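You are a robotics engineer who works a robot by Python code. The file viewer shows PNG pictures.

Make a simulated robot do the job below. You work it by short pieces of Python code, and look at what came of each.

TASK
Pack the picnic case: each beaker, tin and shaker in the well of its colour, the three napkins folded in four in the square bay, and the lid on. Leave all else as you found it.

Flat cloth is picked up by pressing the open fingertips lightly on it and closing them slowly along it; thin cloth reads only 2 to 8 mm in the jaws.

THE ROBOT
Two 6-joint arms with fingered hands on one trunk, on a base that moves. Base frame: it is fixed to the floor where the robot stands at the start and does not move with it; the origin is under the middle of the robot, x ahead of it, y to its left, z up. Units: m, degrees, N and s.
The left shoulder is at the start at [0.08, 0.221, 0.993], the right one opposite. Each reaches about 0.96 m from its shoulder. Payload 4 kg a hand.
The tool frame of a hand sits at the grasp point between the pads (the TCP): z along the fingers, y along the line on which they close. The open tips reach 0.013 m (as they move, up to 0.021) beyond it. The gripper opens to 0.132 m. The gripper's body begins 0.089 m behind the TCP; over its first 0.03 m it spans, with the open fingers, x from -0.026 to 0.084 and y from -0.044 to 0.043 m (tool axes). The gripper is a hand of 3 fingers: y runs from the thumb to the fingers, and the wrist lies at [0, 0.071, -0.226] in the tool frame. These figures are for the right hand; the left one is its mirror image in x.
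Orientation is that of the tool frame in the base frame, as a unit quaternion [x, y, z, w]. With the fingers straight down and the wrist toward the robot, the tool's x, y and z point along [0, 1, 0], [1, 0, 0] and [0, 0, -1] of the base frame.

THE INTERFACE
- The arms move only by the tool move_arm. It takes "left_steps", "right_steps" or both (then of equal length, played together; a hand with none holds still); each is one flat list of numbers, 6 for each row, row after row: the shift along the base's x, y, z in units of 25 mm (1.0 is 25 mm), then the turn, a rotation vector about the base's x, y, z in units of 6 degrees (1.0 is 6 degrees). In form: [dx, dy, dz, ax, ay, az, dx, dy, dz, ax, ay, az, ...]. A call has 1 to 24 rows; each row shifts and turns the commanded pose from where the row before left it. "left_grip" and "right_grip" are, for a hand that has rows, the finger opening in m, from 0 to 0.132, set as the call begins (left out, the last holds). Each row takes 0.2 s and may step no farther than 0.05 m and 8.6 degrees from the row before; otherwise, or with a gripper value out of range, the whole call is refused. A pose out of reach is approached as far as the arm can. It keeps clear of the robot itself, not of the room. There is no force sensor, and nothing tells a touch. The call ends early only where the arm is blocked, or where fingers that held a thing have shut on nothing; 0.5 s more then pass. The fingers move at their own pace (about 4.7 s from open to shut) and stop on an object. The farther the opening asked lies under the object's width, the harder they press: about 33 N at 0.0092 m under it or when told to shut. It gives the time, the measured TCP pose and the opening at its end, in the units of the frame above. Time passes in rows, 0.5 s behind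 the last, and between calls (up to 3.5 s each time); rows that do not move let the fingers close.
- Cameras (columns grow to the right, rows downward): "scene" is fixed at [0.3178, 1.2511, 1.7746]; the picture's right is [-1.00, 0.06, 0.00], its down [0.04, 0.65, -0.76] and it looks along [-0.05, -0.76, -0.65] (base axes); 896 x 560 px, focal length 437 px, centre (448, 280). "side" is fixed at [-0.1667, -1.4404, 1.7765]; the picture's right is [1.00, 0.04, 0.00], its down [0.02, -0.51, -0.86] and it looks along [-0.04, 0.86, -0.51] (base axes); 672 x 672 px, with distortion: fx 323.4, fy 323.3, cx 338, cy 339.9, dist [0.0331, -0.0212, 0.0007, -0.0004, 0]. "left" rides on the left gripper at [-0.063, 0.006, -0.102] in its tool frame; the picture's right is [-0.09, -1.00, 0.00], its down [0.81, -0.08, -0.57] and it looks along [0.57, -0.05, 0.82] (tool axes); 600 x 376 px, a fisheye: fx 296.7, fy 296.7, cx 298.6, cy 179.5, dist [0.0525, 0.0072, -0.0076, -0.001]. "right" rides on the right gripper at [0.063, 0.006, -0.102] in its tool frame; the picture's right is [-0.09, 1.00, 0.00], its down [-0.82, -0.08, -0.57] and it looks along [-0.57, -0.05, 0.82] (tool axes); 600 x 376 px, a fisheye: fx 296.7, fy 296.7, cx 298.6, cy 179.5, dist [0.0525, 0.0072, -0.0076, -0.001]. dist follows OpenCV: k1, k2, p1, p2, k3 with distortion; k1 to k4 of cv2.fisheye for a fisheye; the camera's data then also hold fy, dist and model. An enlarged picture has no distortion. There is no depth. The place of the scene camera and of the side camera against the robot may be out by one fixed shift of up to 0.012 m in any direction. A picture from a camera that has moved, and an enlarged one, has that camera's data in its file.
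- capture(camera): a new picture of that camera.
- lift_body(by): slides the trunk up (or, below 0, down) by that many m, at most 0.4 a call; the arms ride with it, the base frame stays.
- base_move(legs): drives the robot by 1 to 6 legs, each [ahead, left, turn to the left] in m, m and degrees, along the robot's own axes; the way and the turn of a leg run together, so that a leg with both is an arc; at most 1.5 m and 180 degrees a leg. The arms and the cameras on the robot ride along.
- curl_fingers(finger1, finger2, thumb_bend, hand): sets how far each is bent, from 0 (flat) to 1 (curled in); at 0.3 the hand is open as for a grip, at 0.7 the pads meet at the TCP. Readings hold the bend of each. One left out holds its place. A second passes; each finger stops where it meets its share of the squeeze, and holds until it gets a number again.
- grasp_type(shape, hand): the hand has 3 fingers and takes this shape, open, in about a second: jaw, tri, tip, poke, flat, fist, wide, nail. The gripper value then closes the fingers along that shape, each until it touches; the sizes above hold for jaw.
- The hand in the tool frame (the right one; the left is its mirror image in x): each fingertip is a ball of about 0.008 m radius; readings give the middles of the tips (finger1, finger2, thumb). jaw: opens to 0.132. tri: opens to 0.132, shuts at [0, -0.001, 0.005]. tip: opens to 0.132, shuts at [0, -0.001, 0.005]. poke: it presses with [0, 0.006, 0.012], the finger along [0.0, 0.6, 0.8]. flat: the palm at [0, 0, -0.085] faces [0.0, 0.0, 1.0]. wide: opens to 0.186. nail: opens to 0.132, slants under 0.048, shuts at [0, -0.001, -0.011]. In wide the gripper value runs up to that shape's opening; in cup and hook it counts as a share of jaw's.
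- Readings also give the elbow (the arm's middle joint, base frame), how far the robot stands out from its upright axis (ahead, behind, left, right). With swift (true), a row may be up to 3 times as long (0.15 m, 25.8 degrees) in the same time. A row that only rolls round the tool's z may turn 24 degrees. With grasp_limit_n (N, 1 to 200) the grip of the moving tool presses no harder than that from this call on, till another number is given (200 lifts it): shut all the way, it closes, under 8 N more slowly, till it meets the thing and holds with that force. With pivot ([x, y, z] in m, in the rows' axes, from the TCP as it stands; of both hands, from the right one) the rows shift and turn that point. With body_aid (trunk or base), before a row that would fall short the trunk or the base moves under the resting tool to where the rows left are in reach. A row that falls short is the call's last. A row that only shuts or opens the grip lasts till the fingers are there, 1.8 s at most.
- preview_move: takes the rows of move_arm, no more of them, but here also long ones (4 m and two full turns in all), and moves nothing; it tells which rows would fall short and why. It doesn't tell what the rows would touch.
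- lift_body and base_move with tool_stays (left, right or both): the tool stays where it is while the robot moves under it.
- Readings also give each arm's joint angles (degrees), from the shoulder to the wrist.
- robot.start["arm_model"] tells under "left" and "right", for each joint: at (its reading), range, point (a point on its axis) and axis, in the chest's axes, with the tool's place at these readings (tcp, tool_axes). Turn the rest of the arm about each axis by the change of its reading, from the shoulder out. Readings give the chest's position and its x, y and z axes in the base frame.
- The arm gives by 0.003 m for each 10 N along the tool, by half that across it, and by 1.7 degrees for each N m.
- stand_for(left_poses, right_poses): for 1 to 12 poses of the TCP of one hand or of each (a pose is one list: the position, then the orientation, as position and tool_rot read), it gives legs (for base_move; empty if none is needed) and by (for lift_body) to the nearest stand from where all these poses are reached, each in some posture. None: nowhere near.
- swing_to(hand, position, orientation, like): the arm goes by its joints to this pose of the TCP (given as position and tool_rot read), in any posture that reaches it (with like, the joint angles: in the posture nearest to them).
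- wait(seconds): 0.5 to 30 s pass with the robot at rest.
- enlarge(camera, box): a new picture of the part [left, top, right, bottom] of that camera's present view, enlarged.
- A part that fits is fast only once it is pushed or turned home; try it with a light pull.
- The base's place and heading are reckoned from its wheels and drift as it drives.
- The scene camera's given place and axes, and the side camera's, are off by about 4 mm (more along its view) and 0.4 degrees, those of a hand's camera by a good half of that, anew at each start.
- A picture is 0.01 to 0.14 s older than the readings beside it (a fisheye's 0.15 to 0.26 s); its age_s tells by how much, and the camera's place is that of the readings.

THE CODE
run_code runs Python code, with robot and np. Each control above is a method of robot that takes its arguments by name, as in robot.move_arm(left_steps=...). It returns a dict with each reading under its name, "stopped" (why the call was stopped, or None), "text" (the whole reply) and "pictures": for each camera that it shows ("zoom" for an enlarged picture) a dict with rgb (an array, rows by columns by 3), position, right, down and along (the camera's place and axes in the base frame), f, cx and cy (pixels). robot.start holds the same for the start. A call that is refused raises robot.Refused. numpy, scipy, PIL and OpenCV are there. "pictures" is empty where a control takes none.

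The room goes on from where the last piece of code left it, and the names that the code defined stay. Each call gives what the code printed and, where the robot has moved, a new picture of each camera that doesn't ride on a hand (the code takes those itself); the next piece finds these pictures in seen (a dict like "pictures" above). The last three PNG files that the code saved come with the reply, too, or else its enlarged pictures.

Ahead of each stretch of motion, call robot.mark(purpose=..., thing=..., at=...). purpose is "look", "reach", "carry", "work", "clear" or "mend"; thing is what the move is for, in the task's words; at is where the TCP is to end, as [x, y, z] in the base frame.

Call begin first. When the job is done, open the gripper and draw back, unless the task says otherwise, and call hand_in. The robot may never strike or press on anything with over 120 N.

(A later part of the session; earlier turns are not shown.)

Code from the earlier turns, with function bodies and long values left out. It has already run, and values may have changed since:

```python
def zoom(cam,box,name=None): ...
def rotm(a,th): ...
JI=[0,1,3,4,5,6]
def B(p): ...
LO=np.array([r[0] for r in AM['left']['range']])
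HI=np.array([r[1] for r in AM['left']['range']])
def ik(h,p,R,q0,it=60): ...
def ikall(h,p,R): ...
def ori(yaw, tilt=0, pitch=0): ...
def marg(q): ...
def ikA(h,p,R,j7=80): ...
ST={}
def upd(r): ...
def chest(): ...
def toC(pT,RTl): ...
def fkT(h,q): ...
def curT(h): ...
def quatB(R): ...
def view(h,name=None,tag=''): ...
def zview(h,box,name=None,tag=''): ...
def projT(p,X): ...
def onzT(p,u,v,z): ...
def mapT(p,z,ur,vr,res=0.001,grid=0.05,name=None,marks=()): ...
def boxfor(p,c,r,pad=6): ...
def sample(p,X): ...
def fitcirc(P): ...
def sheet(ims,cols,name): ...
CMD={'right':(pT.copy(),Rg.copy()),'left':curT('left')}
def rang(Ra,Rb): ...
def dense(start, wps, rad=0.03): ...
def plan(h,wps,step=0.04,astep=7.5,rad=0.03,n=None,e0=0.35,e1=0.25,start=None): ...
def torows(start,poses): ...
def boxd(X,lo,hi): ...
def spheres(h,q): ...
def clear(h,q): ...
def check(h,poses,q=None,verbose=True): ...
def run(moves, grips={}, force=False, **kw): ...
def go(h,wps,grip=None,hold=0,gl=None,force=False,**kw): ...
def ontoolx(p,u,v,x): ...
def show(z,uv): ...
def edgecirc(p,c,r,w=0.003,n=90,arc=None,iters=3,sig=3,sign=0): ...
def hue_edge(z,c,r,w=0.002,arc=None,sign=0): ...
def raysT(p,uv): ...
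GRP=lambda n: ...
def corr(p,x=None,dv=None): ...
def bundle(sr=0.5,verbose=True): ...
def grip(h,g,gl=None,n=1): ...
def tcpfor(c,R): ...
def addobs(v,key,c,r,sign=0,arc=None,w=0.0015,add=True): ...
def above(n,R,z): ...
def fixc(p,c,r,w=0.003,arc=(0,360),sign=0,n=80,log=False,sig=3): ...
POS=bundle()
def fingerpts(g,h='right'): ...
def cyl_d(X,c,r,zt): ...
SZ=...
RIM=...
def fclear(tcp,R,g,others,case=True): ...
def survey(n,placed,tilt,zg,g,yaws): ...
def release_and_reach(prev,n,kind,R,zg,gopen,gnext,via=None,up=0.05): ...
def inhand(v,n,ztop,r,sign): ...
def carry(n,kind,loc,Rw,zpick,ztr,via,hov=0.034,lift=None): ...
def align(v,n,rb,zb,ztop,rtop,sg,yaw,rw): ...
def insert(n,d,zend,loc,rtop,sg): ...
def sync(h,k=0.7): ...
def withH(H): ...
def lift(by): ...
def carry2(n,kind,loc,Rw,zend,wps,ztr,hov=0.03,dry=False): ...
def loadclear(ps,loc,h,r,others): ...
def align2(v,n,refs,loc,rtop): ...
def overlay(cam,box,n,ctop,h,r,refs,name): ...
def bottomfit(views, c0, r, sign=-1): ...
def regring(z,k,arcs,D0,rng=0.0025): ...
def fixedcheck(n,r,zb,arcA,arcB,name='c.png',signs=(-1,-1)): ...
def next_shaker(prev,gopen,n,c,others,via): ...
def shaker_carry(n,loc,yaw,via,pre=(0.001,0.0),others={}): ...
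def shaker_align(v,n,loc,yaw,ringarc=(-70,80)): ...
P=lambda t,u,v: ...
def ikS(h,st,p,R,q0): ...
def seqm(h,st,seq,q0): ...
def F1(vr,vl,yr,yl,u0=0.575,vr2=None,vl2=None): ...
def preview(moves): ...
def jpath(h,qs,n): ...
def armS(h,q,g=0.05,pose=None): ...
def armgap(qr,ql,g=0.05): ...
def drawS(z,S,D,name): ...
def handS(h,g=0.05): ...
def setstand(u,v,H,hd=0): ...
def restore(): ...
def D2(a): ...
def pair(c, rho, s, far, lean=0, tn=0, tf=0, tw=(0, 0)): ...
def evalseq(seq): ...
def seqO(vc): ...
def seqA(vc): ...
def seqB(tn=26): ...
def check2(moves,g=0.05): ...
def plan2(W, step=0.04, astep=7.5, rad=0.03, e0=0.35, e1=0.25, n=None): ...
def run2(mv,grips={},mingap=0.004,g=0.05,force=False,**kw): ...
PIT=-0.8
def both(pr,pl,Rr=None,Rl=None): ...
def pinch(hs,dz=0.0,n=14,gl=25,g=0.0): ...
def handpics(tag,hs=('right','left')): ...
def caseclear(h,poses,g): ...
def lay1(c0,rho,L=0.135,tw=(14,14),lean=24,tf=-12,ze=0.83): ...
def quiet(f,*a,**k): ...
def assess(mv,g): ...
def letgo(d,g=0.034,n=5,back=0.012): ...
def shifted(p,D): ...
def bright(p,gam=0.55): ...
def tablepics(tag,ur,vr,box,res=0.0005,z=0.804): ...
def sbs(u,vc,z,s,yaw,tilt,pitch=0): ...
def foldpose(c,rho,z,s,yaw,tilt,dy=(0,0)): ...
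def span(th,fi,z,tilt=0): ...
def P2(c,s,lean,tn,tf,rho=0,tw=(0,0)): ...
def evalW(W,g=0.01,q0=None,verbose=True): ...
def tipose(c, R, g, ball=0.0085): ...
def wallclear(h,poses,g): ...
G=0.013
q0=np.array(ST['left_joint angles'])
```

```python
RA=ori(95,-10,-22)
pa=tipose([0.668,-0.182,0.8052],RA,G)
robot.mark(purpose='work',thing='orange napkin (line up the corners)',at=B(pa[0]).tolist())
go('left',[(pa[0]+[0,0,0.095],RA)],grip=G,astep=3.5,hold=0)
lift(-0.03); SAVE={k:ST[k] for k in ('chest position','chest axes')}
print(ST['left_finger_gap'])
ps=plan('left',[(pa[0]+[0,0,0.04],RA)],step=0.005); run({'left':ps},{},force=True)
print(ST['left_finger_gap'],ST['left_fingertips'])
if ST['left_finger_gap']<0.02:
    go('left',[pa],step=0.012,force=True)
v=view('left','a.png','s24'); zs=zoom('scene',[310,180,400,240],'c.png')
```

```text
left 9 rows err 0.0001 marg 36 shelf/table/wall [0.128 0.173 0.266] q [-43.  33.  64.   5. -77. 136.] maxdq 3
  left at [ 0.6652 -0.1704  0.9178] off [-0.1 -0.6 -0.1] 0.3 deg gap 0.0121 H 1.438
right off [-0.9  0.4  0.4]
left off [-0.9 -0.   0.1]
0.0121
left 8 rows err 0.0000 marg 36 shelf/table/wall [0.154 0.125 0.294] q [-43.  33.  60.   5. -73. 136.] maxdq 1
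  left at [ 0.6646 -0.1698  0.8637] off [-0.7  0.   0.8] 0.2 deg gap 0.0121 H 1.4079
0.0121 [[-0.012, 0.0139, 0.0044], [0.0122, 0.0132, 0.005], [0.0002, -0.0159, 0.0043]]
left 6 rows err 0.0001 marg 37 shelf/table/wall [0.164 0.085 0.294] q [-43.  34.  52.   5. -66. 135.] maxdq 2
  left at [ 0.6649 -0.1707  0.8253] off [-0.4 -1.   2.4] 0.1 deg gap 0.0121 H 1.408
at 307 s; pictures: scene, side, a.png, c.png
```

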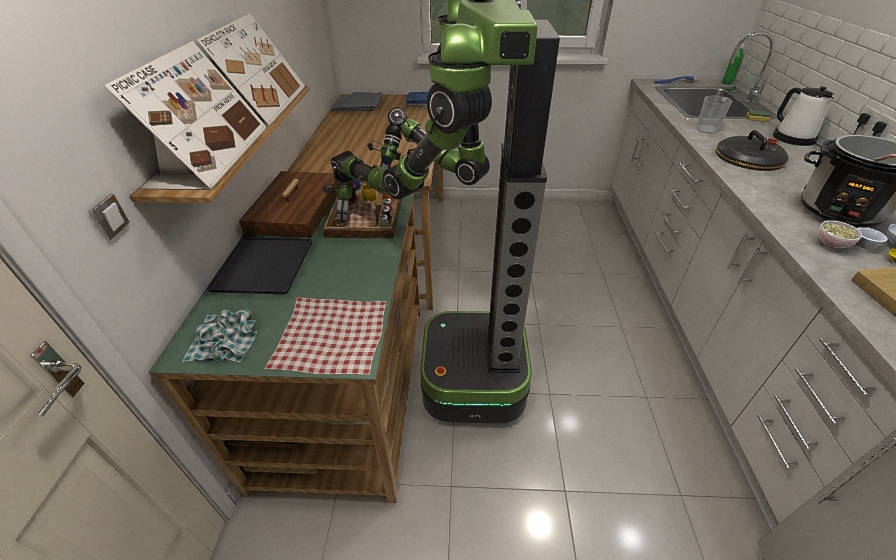

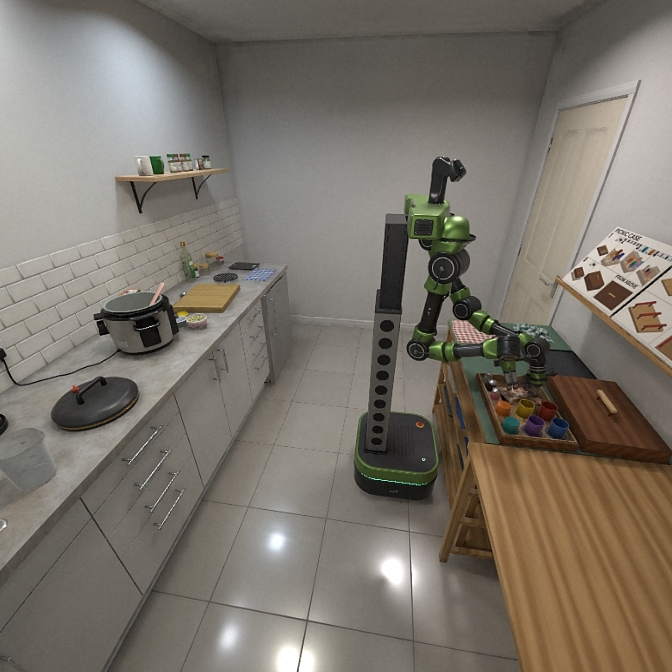

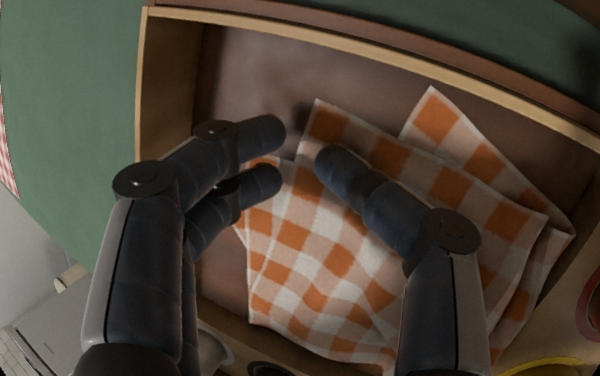

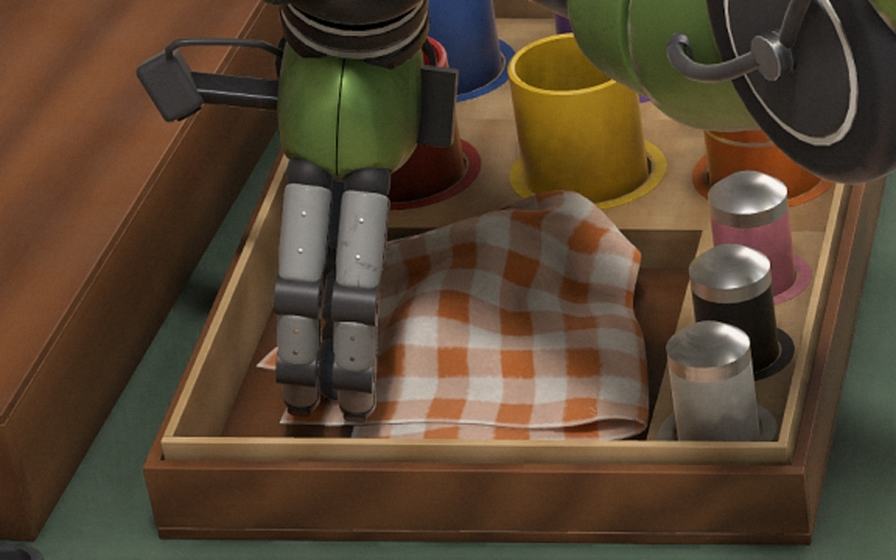

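```python
def stroke(h,pts,R,g,step=0.006,**kw):
    ps=plan(h,[tipose(p,R,g) for p in pts],step=step,rad=0.002,**kw); return run({h:ps},{},force=True)
stroke('left',[[0.666,-0.179,0.8070],[0.653,-0.157,0.8082]],RA,G)
v1=view('left','a.png','s25')
RD=ori(100,-14,-22)
W=[(CMD['left'][0]+[0,0,0.022],RA),tipose([0.689,-0.216,0.835],RD,G)]
ps=plan('left',W,step=0.016,rad=0.012); print(wallclear('left',ps,G)); run2({'left':ps},{},g=0.026,force=True)
v=view('left','b.png','s26'); mapT(corr(v),0.806,(0.56,0.73),(-0.30,-0.10),res=0.0003,grid=0.02,name='c.png')
```

```text
left 8 rows err 0.0001 marg 37 shelf/table/wall [0.18  0.086 0.295] q [-42.  28.  62.   6. -70. 134.] maxdq 2
  left at [ 0.6497 -0.1448  0.8262] off [-0.6 -0.   0.3] 0.1 deg gap 0.0123 H 1.4079
(0.0137, 'box3')
left 8 rows err 0.0000 marg 29 shelf/table/wall [0.16  0.095 0.28 ] q [-46.  41.  44.  -1. -62. 143.] maxdq 5
arm gap 0.029 at row 7 (np.int64(55), np.int64(70))
left 8 rows err 0.0000 marg 29 shelf/table/wall [0.16  0.095 0.28 ] q [-46.  41.  44.  -1. -62. 143.] maxdq 5
  left at [ 0.6841 -0.2043  0.8518] off [-0.5 -0.1 -0.8] 0.2 deg gap 0.0121 H 1.4079
at 311 s; pictures: scene, side, a.png, b.png, c.png
```

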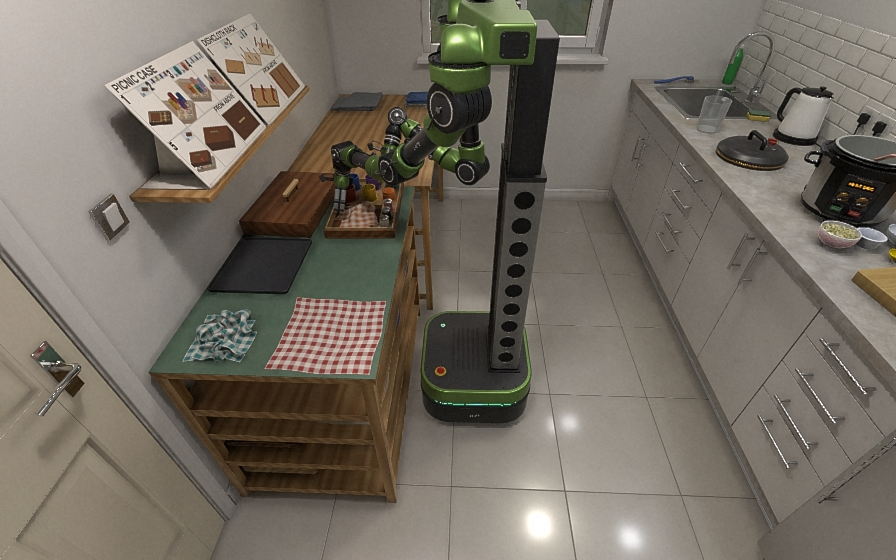

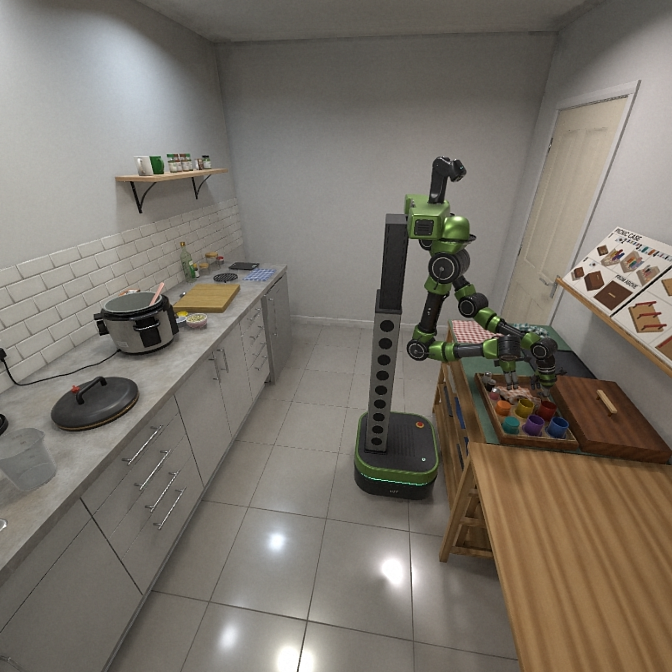

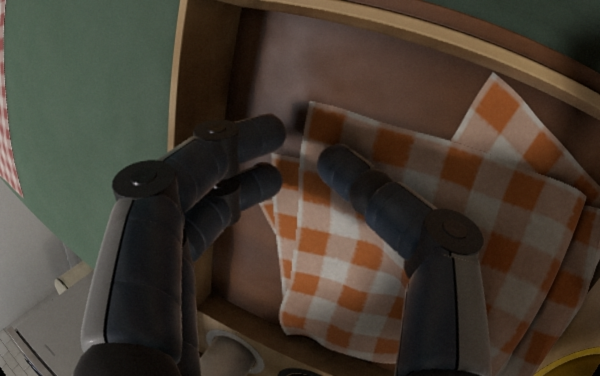

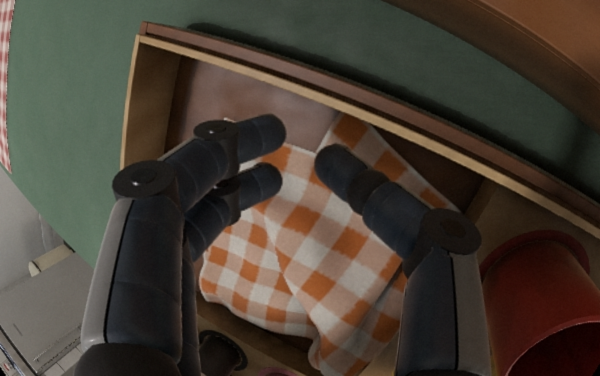

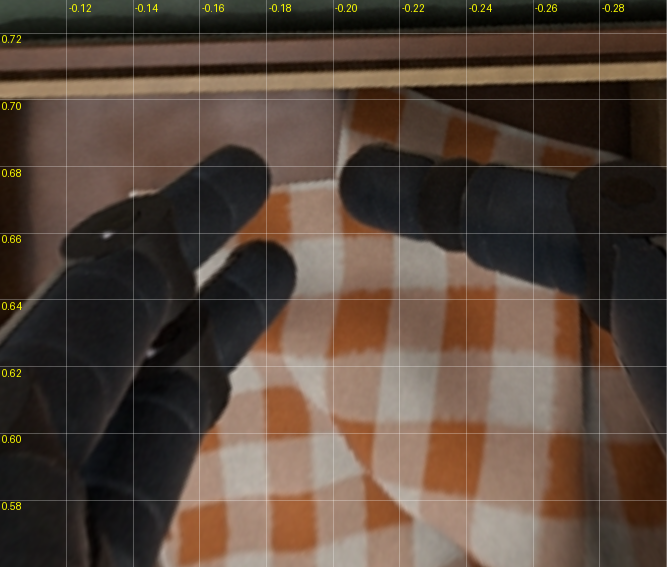

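```python
pts_=[[0.690,-0.216,0.8068],[0.686,-0.155,0.8068]]
print(wallclear('left',[tipose(p,RD,G) for p in pts_],G))
go('left',[tipose(pts_[0],RD,G)],step=0.012,force=True)
stroke('left',pts_[1:],RD,G,step=0.009)
v1=view('left','a.png','s27'); zs=zoom('scene',[310,180,400,240],'c.png')
```

```text
(0.0093, 'box1')
left 5 rows err 0.0001 marg 29 shelf/table/wall [0.162 0.085 0.279] q [-46.  43.  34.  -1. -55. 143.] maxdq 3
  left at [ 0.6858 -0.2046  0.8251] off [ 0.2 -0.5  0.7] 0.2 deg gap 0.0125 H 1.4079
left 9 rows err 0.0000 marg 29 shelf/table/wall [0.173 0.085 0.279] q [-42.  31.  56.   1. -65. 139.] maxdq 4
  left at [ 0.6818 -0.1438  0.826 ] off [ 0.1 -0.7  1.6] 0.3 deg gap 0.0123 H 1.4078
at 316 s; pictures: scene, side, a.png, c.png
```

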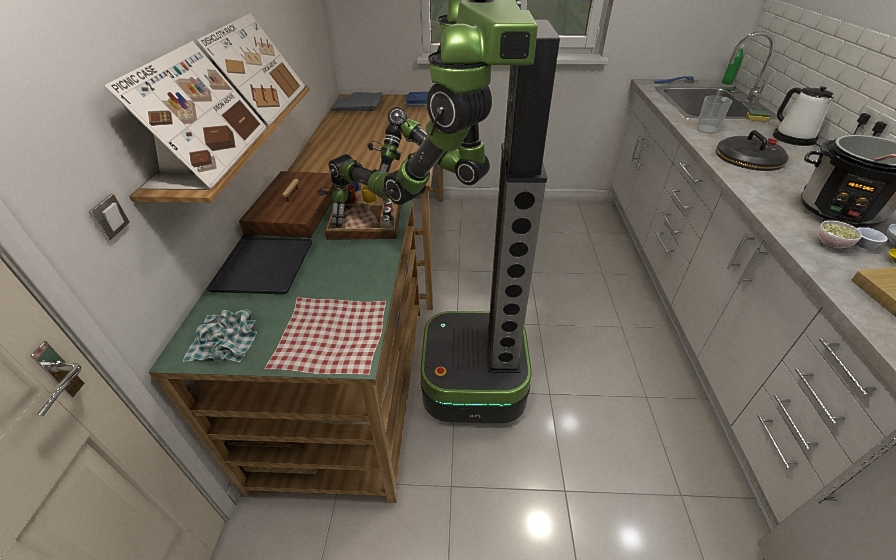

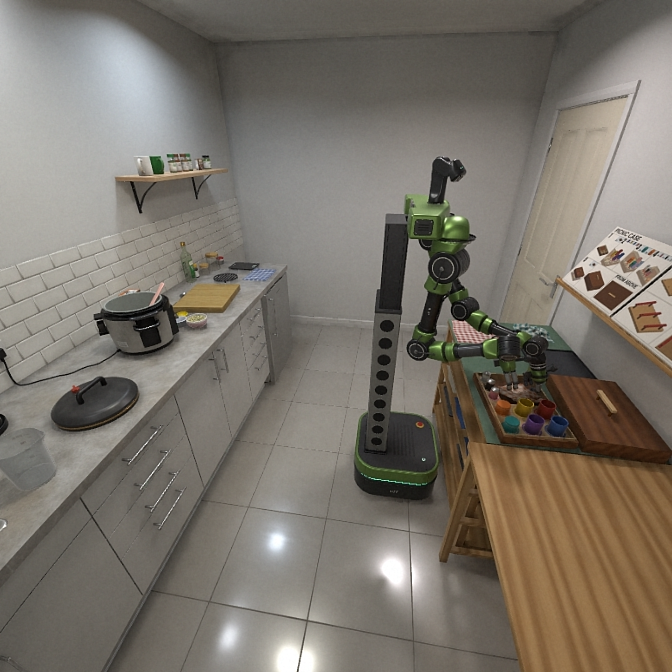

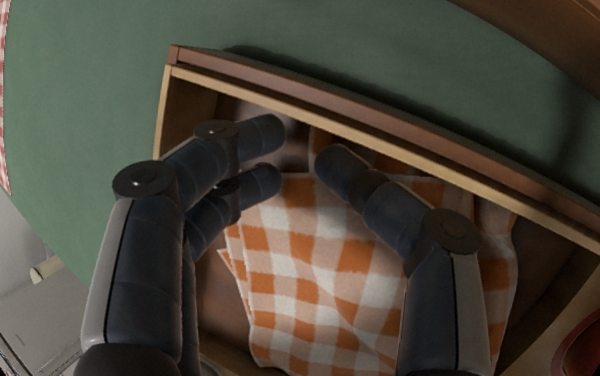

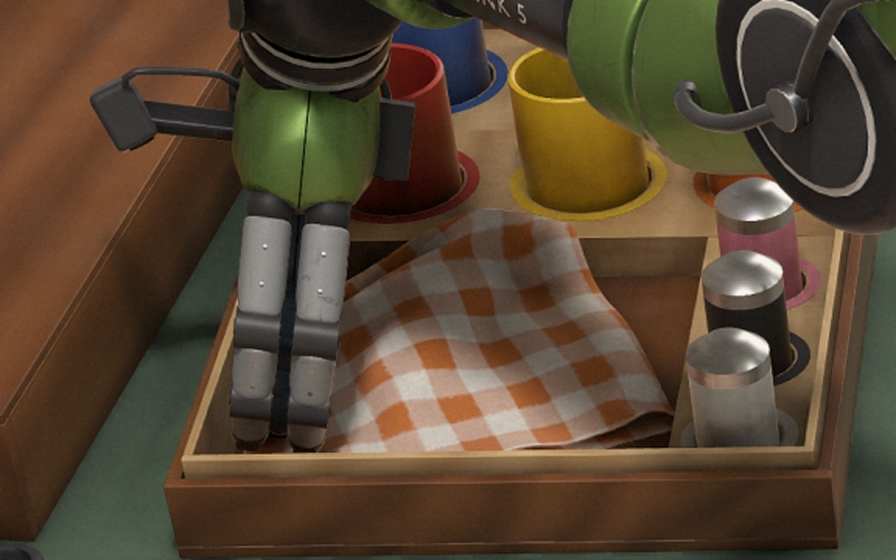

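```python
robot.mark(purpose='clear',thing='orange napkin',at=B([0.66,-0.17,0.93]).tolist())
W=[(CMD['left'][0]+[0,-0.003,0.045],RD),(np.array([0.655,-0.165,0.935]),ori(92,-3,-5))]
run2({'left':plan('left',W,step=0.02,rad=0.02)},{},g=0.026,force=True)
v=view('left','a.png','s28'); vr=view('right',None,'s28'); zs=zoom('scene',[305,165,425,245],'c.png')
Is=[mapT(corr(v),0.807,(0.44,0.76),(-0.36,-0.04),res=0.0005,grid=0.02),mapT(corr(v),0.843,(0.44,0.76),(-0.36,-0.04),res=0.0005,grid=0.02)]; sheet(Is,2,'b.png')
```

```text
left 9 rows err 0.0000 marg 31 shelf/table/wall [0.134 0.093 0.283] q [-36.  27.  81.  26. -84. 130.] maxdq 6
arm gap 0.074 at row 1 (np.int64(55), np.int64(70))
left 9 rows err 0.0000 marg 31 shelf/table/wall [0.134 0.093 0.283] q [-36.  27.  81.  26. -84. 130.] maxdq 6
  left at [ 0.6551 -0.1649  0.9349] off [ 0.1  0.1 -0.1] 0.3 deg gap 0.013 H 1.4079
at 319 s; pictures: scene, side, a.png, c.png, b.png
```

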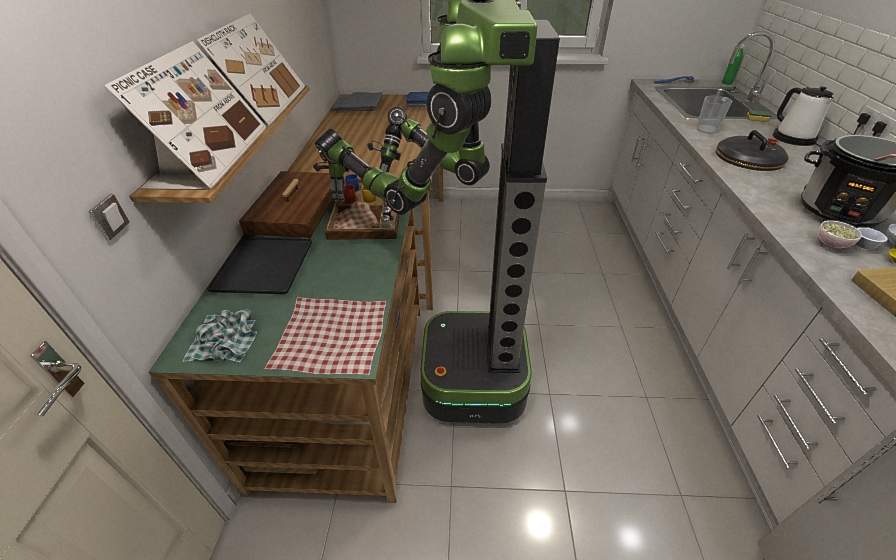

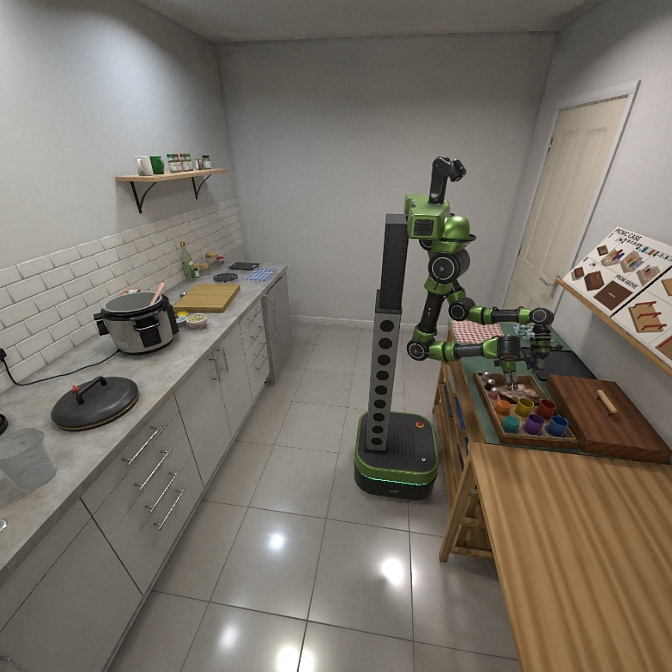

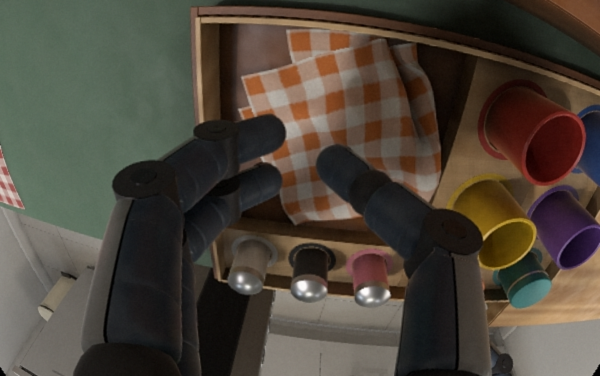

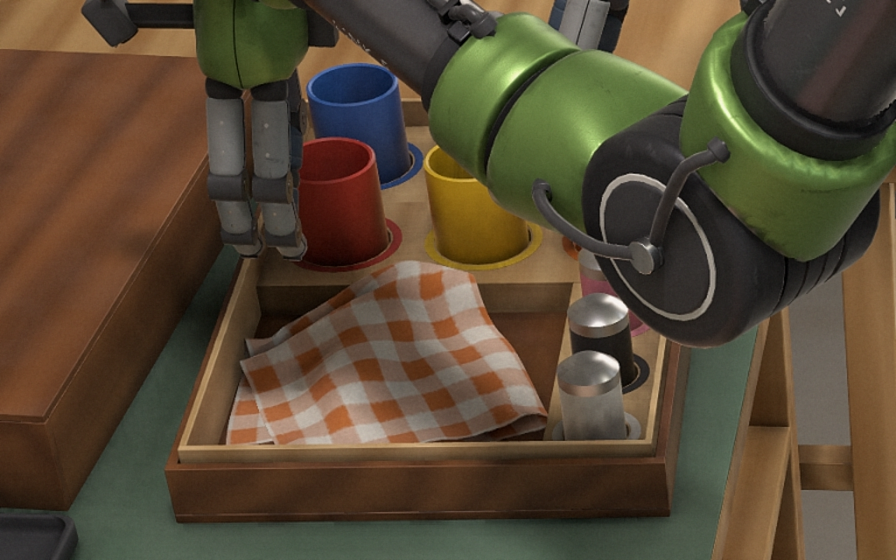

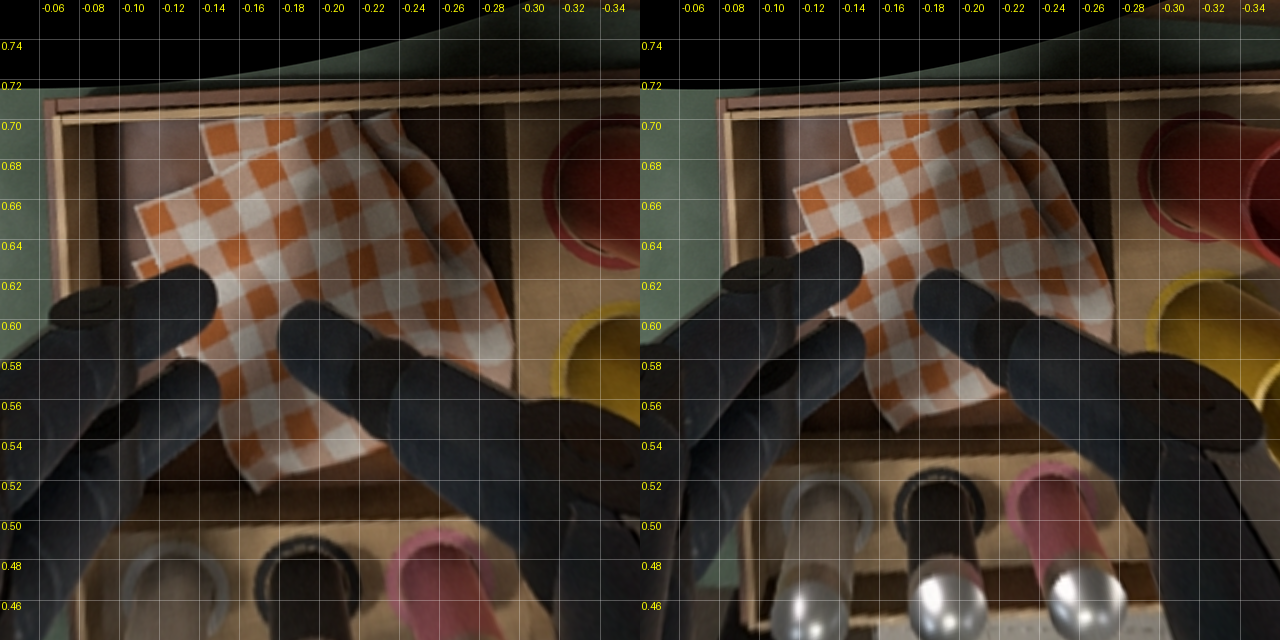

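```python
print(LO,HI,JI)
za=zoom('scene',[140,280,420,420],'a.png'); zb=zoom('scene',[245,345,400,410],'b.png')
```

```text
[-107.  -66.    0.    2. -164. -115. -172.] [107. 124.   0. 147. 164. 115. 172.] [0, 1, 3, 4, 5, 6]
at 319 s; pictures: a.png, b.png
```

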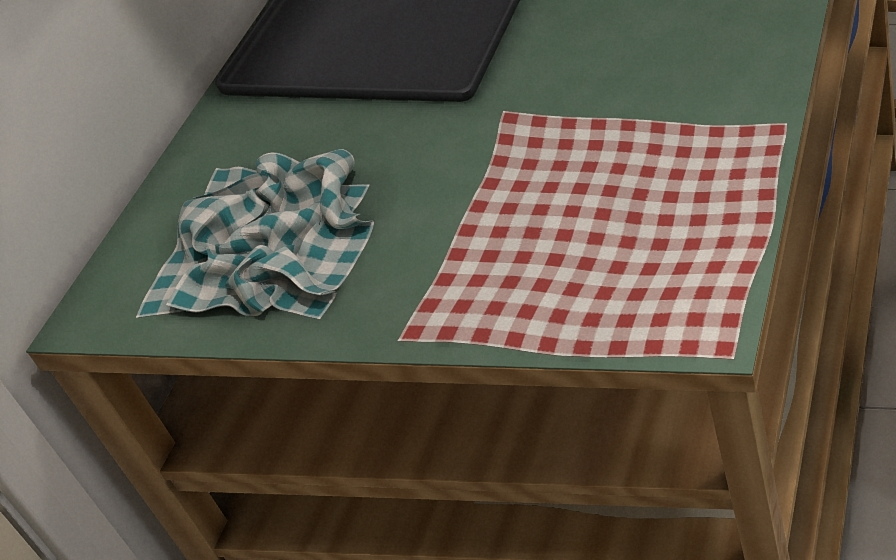

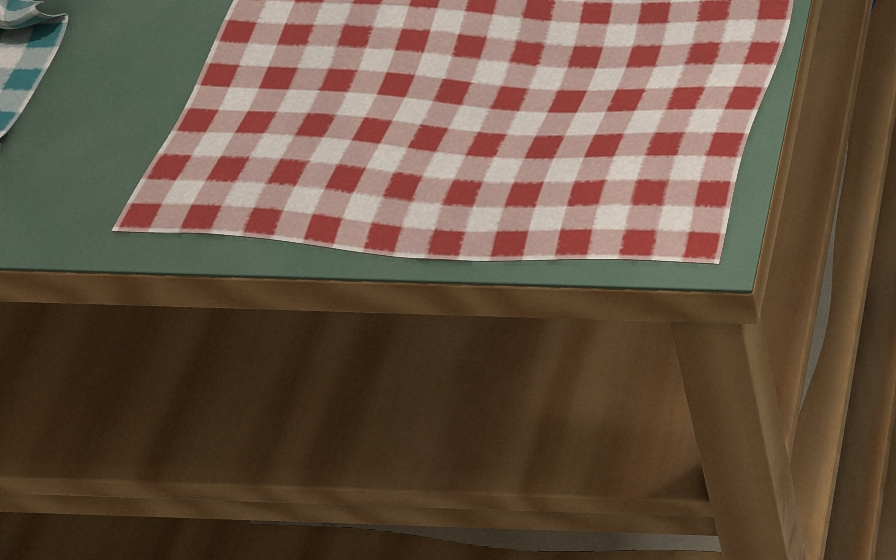

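```python
def LR(L,yaw,tu=0):
    # lean L (wrist to the left), tu>0: wrist toward the robot (turn in the leaned frame)
    return rotm([1,0,0],-np.radians(L))@rotm([0,1,0],-np.radians(tu))@ori(yaw)
print(LR(60,90,20)[:,2])
qAr=np.array([-20,10,0,80,35,-80,110.]); qAl=np.array([-20,10,0,80,35,-80,110.])
print(fkT('right',qAr)[1].round(2),fkT('left',qAl)[1].round(2))
def sol(h,p,R,seed):
    q,e=ik(h,*toC(np.array(p,float),R),seed); return q,e
for H_ in (1.41,1.30):
  for bv in (0.45,0.6,0.75):
    setstand(0.125,bv,H_,0.4); print('--- H',H_,'bv',bv)
    for nm,p,R,seed in [('flip0',[0.455,0.582,0.80],LR(60,-90),[0,10,0,90,90,-70,-70]),('flipm',[0.58,0.582,0.88],LR(60,0),[0,10,0,90,90,-70,0]),('flip1',[0.705,0.582,0.80],LR(60,90),[0,10,0,90,90,-70,90])]:
        q,e=sol('left',p,R,seed); print(nm,round(e,4),int(marg(q)),q[JI].round(),np.round(clear('left',q),3))
    ql=q
    for L in (45,60):
      for tu in (15,30):
        sols=ikall('right',*toC(np.array([0.60,0.582,0.805]),LR(L,-90,tu)))
        for q in sols: print('  N',L,tu,int(marg(q)),q[JI].round(),'gap %.3f'%armgap(q,ql,0.04)[0])
restore()
```

```text
[ 0.342  -0.8138 -0.4698]
[[ 1.   -0.02 -0.06]
 [-0.03 -1.   -0.07]
 [-0.06  0.07 -1.  ]] [[-1.   -0.04 -0.06]
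 [-0.04  1.    0.07]
 [ 0.06  0.07 -1.  ]]
--- H 1.41 bv 0.45
flip0 0.0 24 [  15.  -17.  102.   19.  -91. -106.] [0.537 0.083 0.517]
flipm 0.1805 0 [  15.   14.   75.   49. -115.  -15.] [0.414 0.137 0.323]
flip1 0.0514 5 [  15.   33.   21.   89. -110.   55.] [0.445 0.096 0.271]
  N 45 15 35 [-53.  34.  43. -12. -74. 136.] gap -0.027
  N 45 30 39 [-57.  25.  56. -20. -70. 132.] gap -0.007
  N 45 30 4 [-57.  25.  56. 160.  70. -48.] gap -0.007
  N 60 30 20 [-59.  41.  23. -30. -68. 139.] gap -0.032
  N 60 30 13 [-59.  41.  23. 151.  68. -41.] gap -0.032
--- H 1.41 bv 0.6
flip0 0.0 35 [-18. -17. 102.  19. -80. -75.] [0.546 0.083 0.518]
flipm 0.0591 0 [  -6.   11.   75.   60. -115.   -0.] [0.42  0.128 0.328]
flip1 0.0344 19 [ -1.  32.  21.  99. -95.  54.] [0.455 0.097 0.26 ]
  N 45 15 31 [-42.  12.  77. -11. -84. 123.] gap -0.008
  N 45 30 41 [-45.   4.  85. -17. -74. 118.] gap 0.009
  N 45 30 1 [-45.   4.  85. 163.  74. -62.] gap 0.009
  N 60 15 28 [-46.  19.  61. -21. -87. 127.] gap -0.019
  N 60 15 5 [-46.  19.  61. 159.  87. -53.] gap -0.019
  N 60 30 35 [-50.  10.  72. -27. -80. 121.] gap 0.005
  N 60 30 11 [-50.  10.  72. 153.  80. -59.] gap 0.005
--- H 1.41 bv 0.75
flip0 0.0 41 [-43.  -5.  92.  15. -73. -51.] [0.555 0.083 0.508]
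flipm 0.0 8 [ -24.   18.   66.   64. -107.    6.] [0.433 0.134 0.326]
flip1 0.0488 19 [-18.  33.  21. 110. -81.  51.] [0.458 0.112 0.268]
  N 45 15 31 [-25.  -2.  94.  -8. -83. 105.] gap -0.008
  N 45 30 45 [-26. -10.  99. -11. -70.  98.] gap 0.005
  N 60 15 28 [-31.   3.  83. -22. -86. 111.] gap -0.013
  N 60 15 6 [-31.   3.  83. 158.  86. -69.] gap -0.013
  N 60 30 40 [-33.  -6.  90. -26. -75. 105.] gap 0.001
  N 60 30 9 [-33.  -6.  90. 154.  75. -75.] gap 0.001
--- H 1.3 bv 0.45
flip0 0.0 7 [  15.  -18.  121.   20. -108. -100.] [0.538 0.083 0.52 ]
flipm 0.2653 0 [  19.   15.   93.   73. -115.   13.] [0.412 0.147 0.332]
flip1 0.0 7 [  15.   27.   46.   95. -108.   76.] [0.464 0.083 0.238]
  N 45 15 20 [-53.  31.  68. -11. -95. 132.] gap 0.007
  N 45 30 26 [-57.  23.  78. -19. -89. 125.] gap -0.028
  N 45 30 3 [-57.  23.  78. 161.  89. -55.] gap -0.028
  N 60 15 19 [-56.  40.  46. -20. -95. 134.] gap -0.031
  N 60 15 3 [-56.  40.  46. 160.  95. -46.] gap -0.031
  N 60 30 22 [-59.  30.  61. -27. -93. 125.] gap -0.068
  N 60 30 11 [-59.  30.  61. 153.  93. -55.] gap -0.068
--- H 1.3 bv 0.6
flip0 0.0 18 [-18. -17. 121.  19. -97. -69.] [0.548 0.083 0.515]
flipm 0.1143 0 [  -5.   12.   94.   74. -115.   21.] [0.405 0.135 0.32 ]
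flip1 0.0 23 [ -1.  23.  53. 100. -91.  76.] [0.464 0.083 0.238]
  N 45 15 13 [ -42.   12.   95.  -11. -101.  119.] gap 0.017
  N 45 30 23 [-45.   4. 102. -16. -91. 113.] gap 0.040
  N 45 30 0 [-45.   4. 103. 164.  91. -67.] gap 0.040
  N 60 15 10 [ -46.   17.   83.  -22. -105.  120.] gap -0.004
  N 60 15 5 [-46.  17.  83. 158. 105. -60.] gap -0.004
  N 60 30 18 [-50.   9.  92. -27. -97. 112.] gap 0.001
  N 60 30 11 [-50.   9.  92. 153.  97. -68.] gap 0.002
--- H 1.3 bv 0.75
flip0 0.0 23 [-43.  -6. 110.  15. -91. -46.] [0.558 0.083 0.507]
flipm 0.0 1 [ -24.   17.   86.   71. -114.   25.] [0.433 0.134 0.32 ]
flip1 0.0001 38 [-18.  28.  44. 105. -77.  69.] [0.464 0.083 0.238]
  N 45 15 13 [ -25.   -0.  110.   -8. -102.  102.] gap 0.017
  N 45 30 27 [-26.  -9. 117. -11. -88.  94.] gap 0.040
  N 60 15 11 [ -31.    2.  102.  -23. -103.  104.] gap -0.004
  N 60 15 6 [-31.   2. 102. 157. 103. -76.] gap -0.004
  N 60 30 23 [-33.  -6. 109. -25. -91.  97.] gap 0.027
  N 60 30 8 [-33.  -6. 109. 155.  91. -83.] gap 0.027
at 319 s; pictures: none, as the robot has not moved
```

```python
qA={'right':np.array([-10,-10,0,110,40,-70,90.]),'left':np.array([-25,20,0,80,35,-80,120.])}
def ev2(W,q0,g=0.01):
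    q=dict(q0)
    for w in W:
        e={}
        for h in w: q[h],e[h]=ik(h,*toC(*w[h]),q[h])
        gp=armgap(q['right'],q['left'],g)
        print(' '.join('%s e%.3f m%d %s c%s'%(h[0],e[h],marg(q[h]),q[h][JI].round().astype(int).tolist(),np.round(clear(h,q[h]),2).tolist()) for h in w),'gap %.3f'%gp[0],int(gp[1]),int(gp[2]))
    return q
for H_,bv in ((1.44,-0.02),(1.44,-0.10)):
    setstand(0.125,bv,H_,0.4); print('--- bay',H_,bv)
    ev2([P2([0.61,0.0,1.09],0.11,-10,28,-4),P2([0.61,-0.15,1.03],0.11,-20,26,-2),P2([0.61,-0.29,0.97],0.11,-25,24,0),P2([0.61,-0.26,0.92],0.11,0,22,2),P2([0.61,-0.2,0.88],0.11,25,22,2),P2([0.61,-0.15,0.855],0.11,40,22,2)],qA)
for H_,bv in ((1.30,0.6),(1.33,0.65),(1.36,0.65)):
    setstand(0.125,bv,H_,0.4); print('--- end',H_,bv)
    ev2([{'right':(np.array([0.60,0.582,0.805]),LR(45,-90,28)),'left':(np.array([0.705,0.582,0.803]),LR(52,90,0))},P2([0.65,0.56,0.9],0.11,25,26,0),P2([0.64,0.50,1.0],0.11,5,28,-4)],qA,g=0.03)
print('--- lid')
for H_,bv in ((1.30,-0.02),(1.36,-0.07),(1.3,-0.15)):
    setstand(0.125,bv,H_,0.4)
    for p in ([0.893,-0.294,0.895],[0.59,-0.29,0.90]):
      for pit in (25,):
        R=ori(0,0,0); R=rotm([0,1,0],-np.radians(pit))@R
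        for q in ikall('right',*toC(np.array(p),R)): print(H_,bv,p,'yaw0',int(marg(q)),q[JI].round(),np.round(clear('right',q),3))
        R=rotm([0,1,0],-np.radians(0))@ori(180,0,0)
        for q in ikall('right',*toC(np.array(p),R)): print(H_,bv,p,'yaw180',int(marg(q)),q[JI].round(),np.round(clear('right',q),3))
restore()
```

```text
--- bay 1.44 -0.02
r e0.000 m8 [-29, -5, 139, 29, -84, 122] c[0.26, 0.25, 0.45] l e0.000 m0 [-21, 26, 106, 30, -114, 126] c[0.1, 0.25, 0.29] gap 0.007 43 72
r e0.000 m13 [11, -16, 134, 62, -92, 93] c[0.25, 0.28, 0.44] l e0.000 m15 [-39, 37, 77, 15, -100, 132] c[0.1, 0.29, 0.28] gap 0.019 55 63
r e0.000 m2 [38, -7, 114, 73, -113, 77] c[0.26, 0.22, 0.44] l e0.022 m6 [-49, 67, 9, 11, -65, 135] c[0.12, 0.24, 0.29] gap 0.012 55 63
r e0.000 m16 [19, -15, 121, 45, -98, 73] c[0.27, 0.18, 0.43] l e0.991 m0 [-38, 85, 2, 126, -115, -119] c[0.05, 0.51, 0.2] gap 0.252 82 80
r e0.000 m29 [-13, -16, 118, 12, -81, 92] c[0.3, 0.13, 0.43] l e0.587 m0 [-24, 60, 4, 76, -59, -172] c[0.02, 0.18, 0.19] gap 0.111 57 24
r e0.000 m34 [-32, -10, 106, -7, -81, 109] c[0.32, 0.09, 0.43] l e0.668 m0 [-14, 58, 2, 88, -76, -172] c[0.03, 0.19, 0.17] gap 0.128 57 57
--- bay 1.44 -0.1
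r e0.000 m15 [-41, 2, 131, 19, -80, 130] c[0.26, 0.24, 0.45] l e0.031 m0 [-12, 24, 111, 34, -115, 120] c[0.09, 0.24, 0.28] gap -0.017 43 72
r e0.000 m13 [-7, -16, 134, 53, -79, 101] c[0.25, 0.28, 0.44] l e0.000 m8 [-32, 30, 89, 17, -106, 127] c[0.1, 0.26, 0.28] gap 0.019 55 63
r e0.000 m14 [25, -14, 120, 71, -101, 80] c[0.26, 0.22, 0.44] l e0.000 m29 [-44, 46, 49, 11, -85, 134] c[0.11, 0.23, 0.28] gap 0.019 55 63
r e0.000 m23 [3, -17, 123, 41, -87, 85] c[0.27, 0.18, 0.43] l e0.000 m37 [-34, 30, 68, 34, -77, 123] c[0.11, 0.19, 0.27] gap 0.019 55 61
r e0.000 m33 [-28, -12, 114, 7, -79, 107] c[0.3, 0.13, 0.43] l e0.000 m41 [-19, 19, 70, 64, -74, 99] c[0.14, 0.14, 0.27] gap 0.019 55 61
r e0.000 m32 [-43, -3, 98, -10, -82, 119] c[0.32, 0.09, 0.43] l e0.000 m34 [-9, 18, 59, 82, -81, 80] c[0.18, 0.1, 0.27] gap 0.019 55 61
--- end 1.3 0.6
r e0.000 m22 [-45, 5, 102, -16, -93, 113] c[0.45, 0.07, 0.4] l e0.000 m26 [-2, 21, 63, 92, -88, 83] c[0.45, 0.08, 0.24] gap 0.026 55 63
r e0.000 m12 [-34, 4, 125, 3, -102, 112] c[0.37, 0.12, 0.4] l e0.000 m24 [-12, 24, 90, 63, -90, 116] c[0.33, 0.16, 0.24] gap 0.023 55 63
r e0.000 m2 [-13, 5, 143, 31, -112, 114] c[0.3, 0.11, 0.42] l e0.000 m13 [-26, 36, 96, 39, -102, 133] c[0.21, 0.19, 0.26] gap 0.018 55 63
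--- end 1.33 0.65
r e0.000 m27 [-40, 0, 103, -14, -88, 110] c[0.45, 0.07, 0.4] l e0.000 m32 [-8, 23, 53, 94, -83, 76] c[0.45, 0.08, 0.24] gap 0.026 55 63
r e0.000 m16 [-27, -2, 126, 6, -98, 106] c[0.37, 0.15, 0.4] l e0.000 m31 [-17, 24, 84, 61, -83, 114] c[0.33, 0.16, 0.24] gap 0.023 55 63
r e0.000 m4 [-3, 0, 143, 36, -110, 105] c[0.3, 0.15, 0.42] l e0.000 m20 [-31, 36, 89, 36, -94, 132] c[0.21, 0.23, 0.26] gap 0.018 55 63
--- end 1.36 0.65
r e0.000 m32 [-40, -1, 99, -14, -83, 111] c[0.45, 0.07, 0.4] l e0.000 m31 [-8, 26, 43, 95, -83, 69] c[0.45, 0.08, 0.24] gap 0.026 55 63
r e0.000 m22 [-27, -4, 123, 6, -93, 105] c[0.37, 0.15, 0.4] l e0.000 m34 [-17, 23, 80, 61, -81, 110] c[0.33, 0.16, 0.24] gap 0.023 55 63
r e0.000 m6 [-3, -4, 140, 35, -105, 101] c[0.3, 0.19, 0.42] l e0.000 m23 [-31, 34, 87, 36, -91, 130] c[0.21, 0.25, 0.26] gap 0.018 55 63
--- lid
1.36 -0.07 [0.893, -0.294, 0.895] yaw0 7 [   1.   51.   42.   -0. -108.   -0.] [-0.043  0.156  0.101]
1.3 -0.15 [0.59, -0.29, 0.9] yaw180 2 [ -14.    1.  131.   -9.  -93. -169.] [0.257 0.127 0.401]
at 319 s; pictures: none, as the robot has not moved
```

```python
# case pose update (slid): rotate +2.5 deg, rim corner (0.722,-0.094)->(0.707,-0.083)
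CASE={'c0':np.array([0.722,-0.094]),'c':np.array([0.707,-0.083]),'a':2.0}
def toCase(X):
    X=np.array(X,float).copy(); a=np.radians(-CASE['a']); M=np.array([[np.cos(a),-np.sin(a)],[np.sin(a),np.cos(a)]])
    X[...,:2]=(X[...,:2]-CASE['c'])@M.T+CASE['c0']; return X
def fromCase(X):
    X=np.array(X,float).copy(); a=np.radians(CASE['a']); M=np.array([[np.cos(a),-np.sin(a)],[np.sin(a),np.cos(a)]])
    X[...,:2]=(X[...,:2]-CASE['c0'])@M.T+CASE['c']; return X
def wallclear(h,poses,g):
    m=(9,None)
    for p,R in poses:
        S=handS(h,g); X0=p+S[:,:3]@R.T; X=toCase(X0); r=S[:,3]
        for n in SZ:
            d=(cyl_d(X,POS['w'+n],*SZ[n])-r).min()
            if d<m[0]: m=(round(float(d),4),n)
        for k,(lo,hi) in enumerate(RIM[:4]+[([0.452,-0.095,0],[0.729,-0.086,0.836]),([0.46,-0.495,0],[0.722,-0.297,0.826]),([0.46,-0.3,0],[0.528,-0.1,0.826])]):
            d=(boxd(X,lo,hi)-r).min()
            if d<m[0]: m=(round(float(d),4),'box%d'%k)
        d=(boxd(X0,[0.74,-0.52,0],[1.03,-0.085,0.865])-r).min()
        if d<m[0]: m=(round(float(d),4),'lid')
    return m
pA=(np.array([0.652,-0.152,0.8212]),ori(108,0,PIT))
print(wallclear('left',[pA],0.036))
robot.mark(purpose='mend',thing='orange napkin (take it out to fold it tidily)',at=B(pA[0]).tolist())
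ps=plan('left',[(pA[0]+[0,0,0.04],pA[1]),pA],step=0.022,astep=5)
run2({'left':ps},{'left':0.036},g=0.036,force=True)
v=view('left','a.png','s29')
```

```text
(0.0039, 'box3')
left 8 rows err 0.0001 marg 33 shelf/table/wall [0.136 0.093 0.293] q [-34.  22.  70.  26. -62. 136.] maxdq 4
arm gap 0.107 at row 0 (np.int64(55), np.int64(46))
left 8 rows err 0.0001 marg 33 shelf/table/wall [0.136 0.093 0.293] q [-34.  22.  70.  26. -62. 136.] maxdq 4
  left at [ 0.6519 -0.1518  0.8217] off [-0.1  0.2  0.5] 0.2 deg gap 0.0356 H 1.4079
at 321 s; pictures: scene, side, a.png
```

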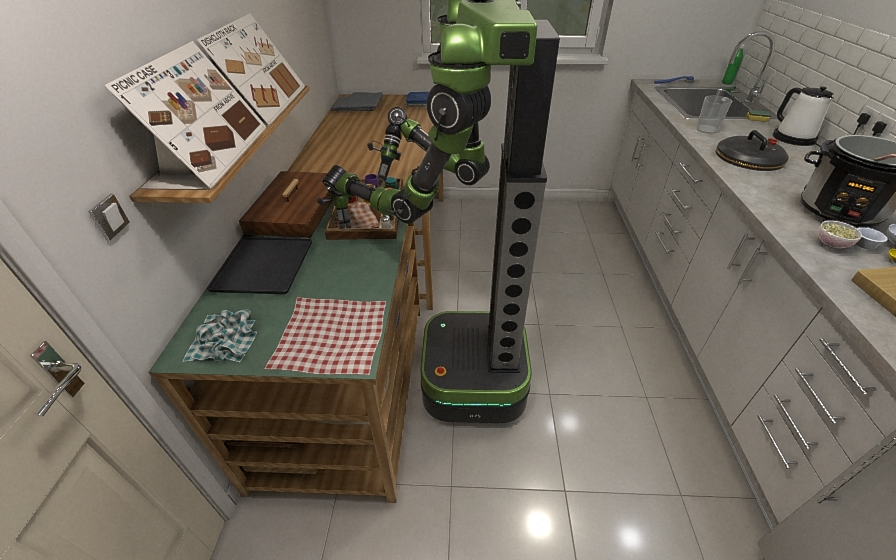

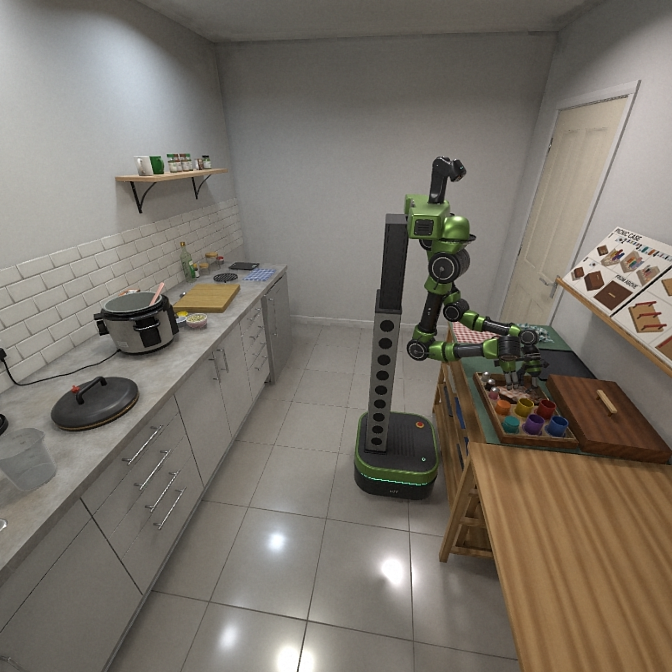

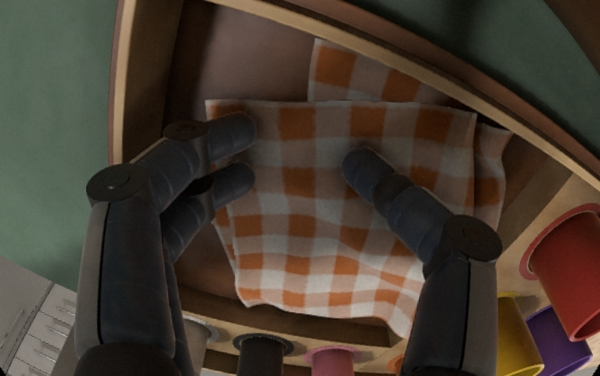

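```python
pinch(['left'],dz=-0.0007,n=9,gl=25)
W=[(np.array([0.640,-0.16,0.90]),ori(104,-6,0)),(np.array([0.625,-0.15,0.99]),ori(100,-22,0))]
run2({'left':plan('left',W,step=0.03,astep=6)},{},g=0.02,force=True)
zs=zoom('scene',[290,150,420,250],'c.png'); v=view('left','a.png','s30')
```

```text
left gap 0.0 [[-0.012, 0.0036, 0.0059], [0.0114, 0.0047, 0.006], [-0.0003, -0.007, 0.004]] [ 0.6519 -0.1516  0.8233] off [-0.1  0.4  2.8]
left 8 rows err 0.0000 marg 34 shelf/table/wall [0.18  0.106 0.299] q [-43.  15. 107.  10. -77. 136.] maxdq 7
arm gap 0.091 at row 6 (np.int64(56), np.int64(46))
left 8 rows err 0.0000 marg 34 shelf/table/wall [0.18  0.106 0.299] q [-43.  15. 107.  10. -77. 136.] maxdq 7
  left at [ 0.625  -0.1498  0.9904] off [-0.   0.2  0.4] 0.1 deg gap 0.0 H 1.4079
at 328 s; pictures: scene, side, c.png, a.png
```

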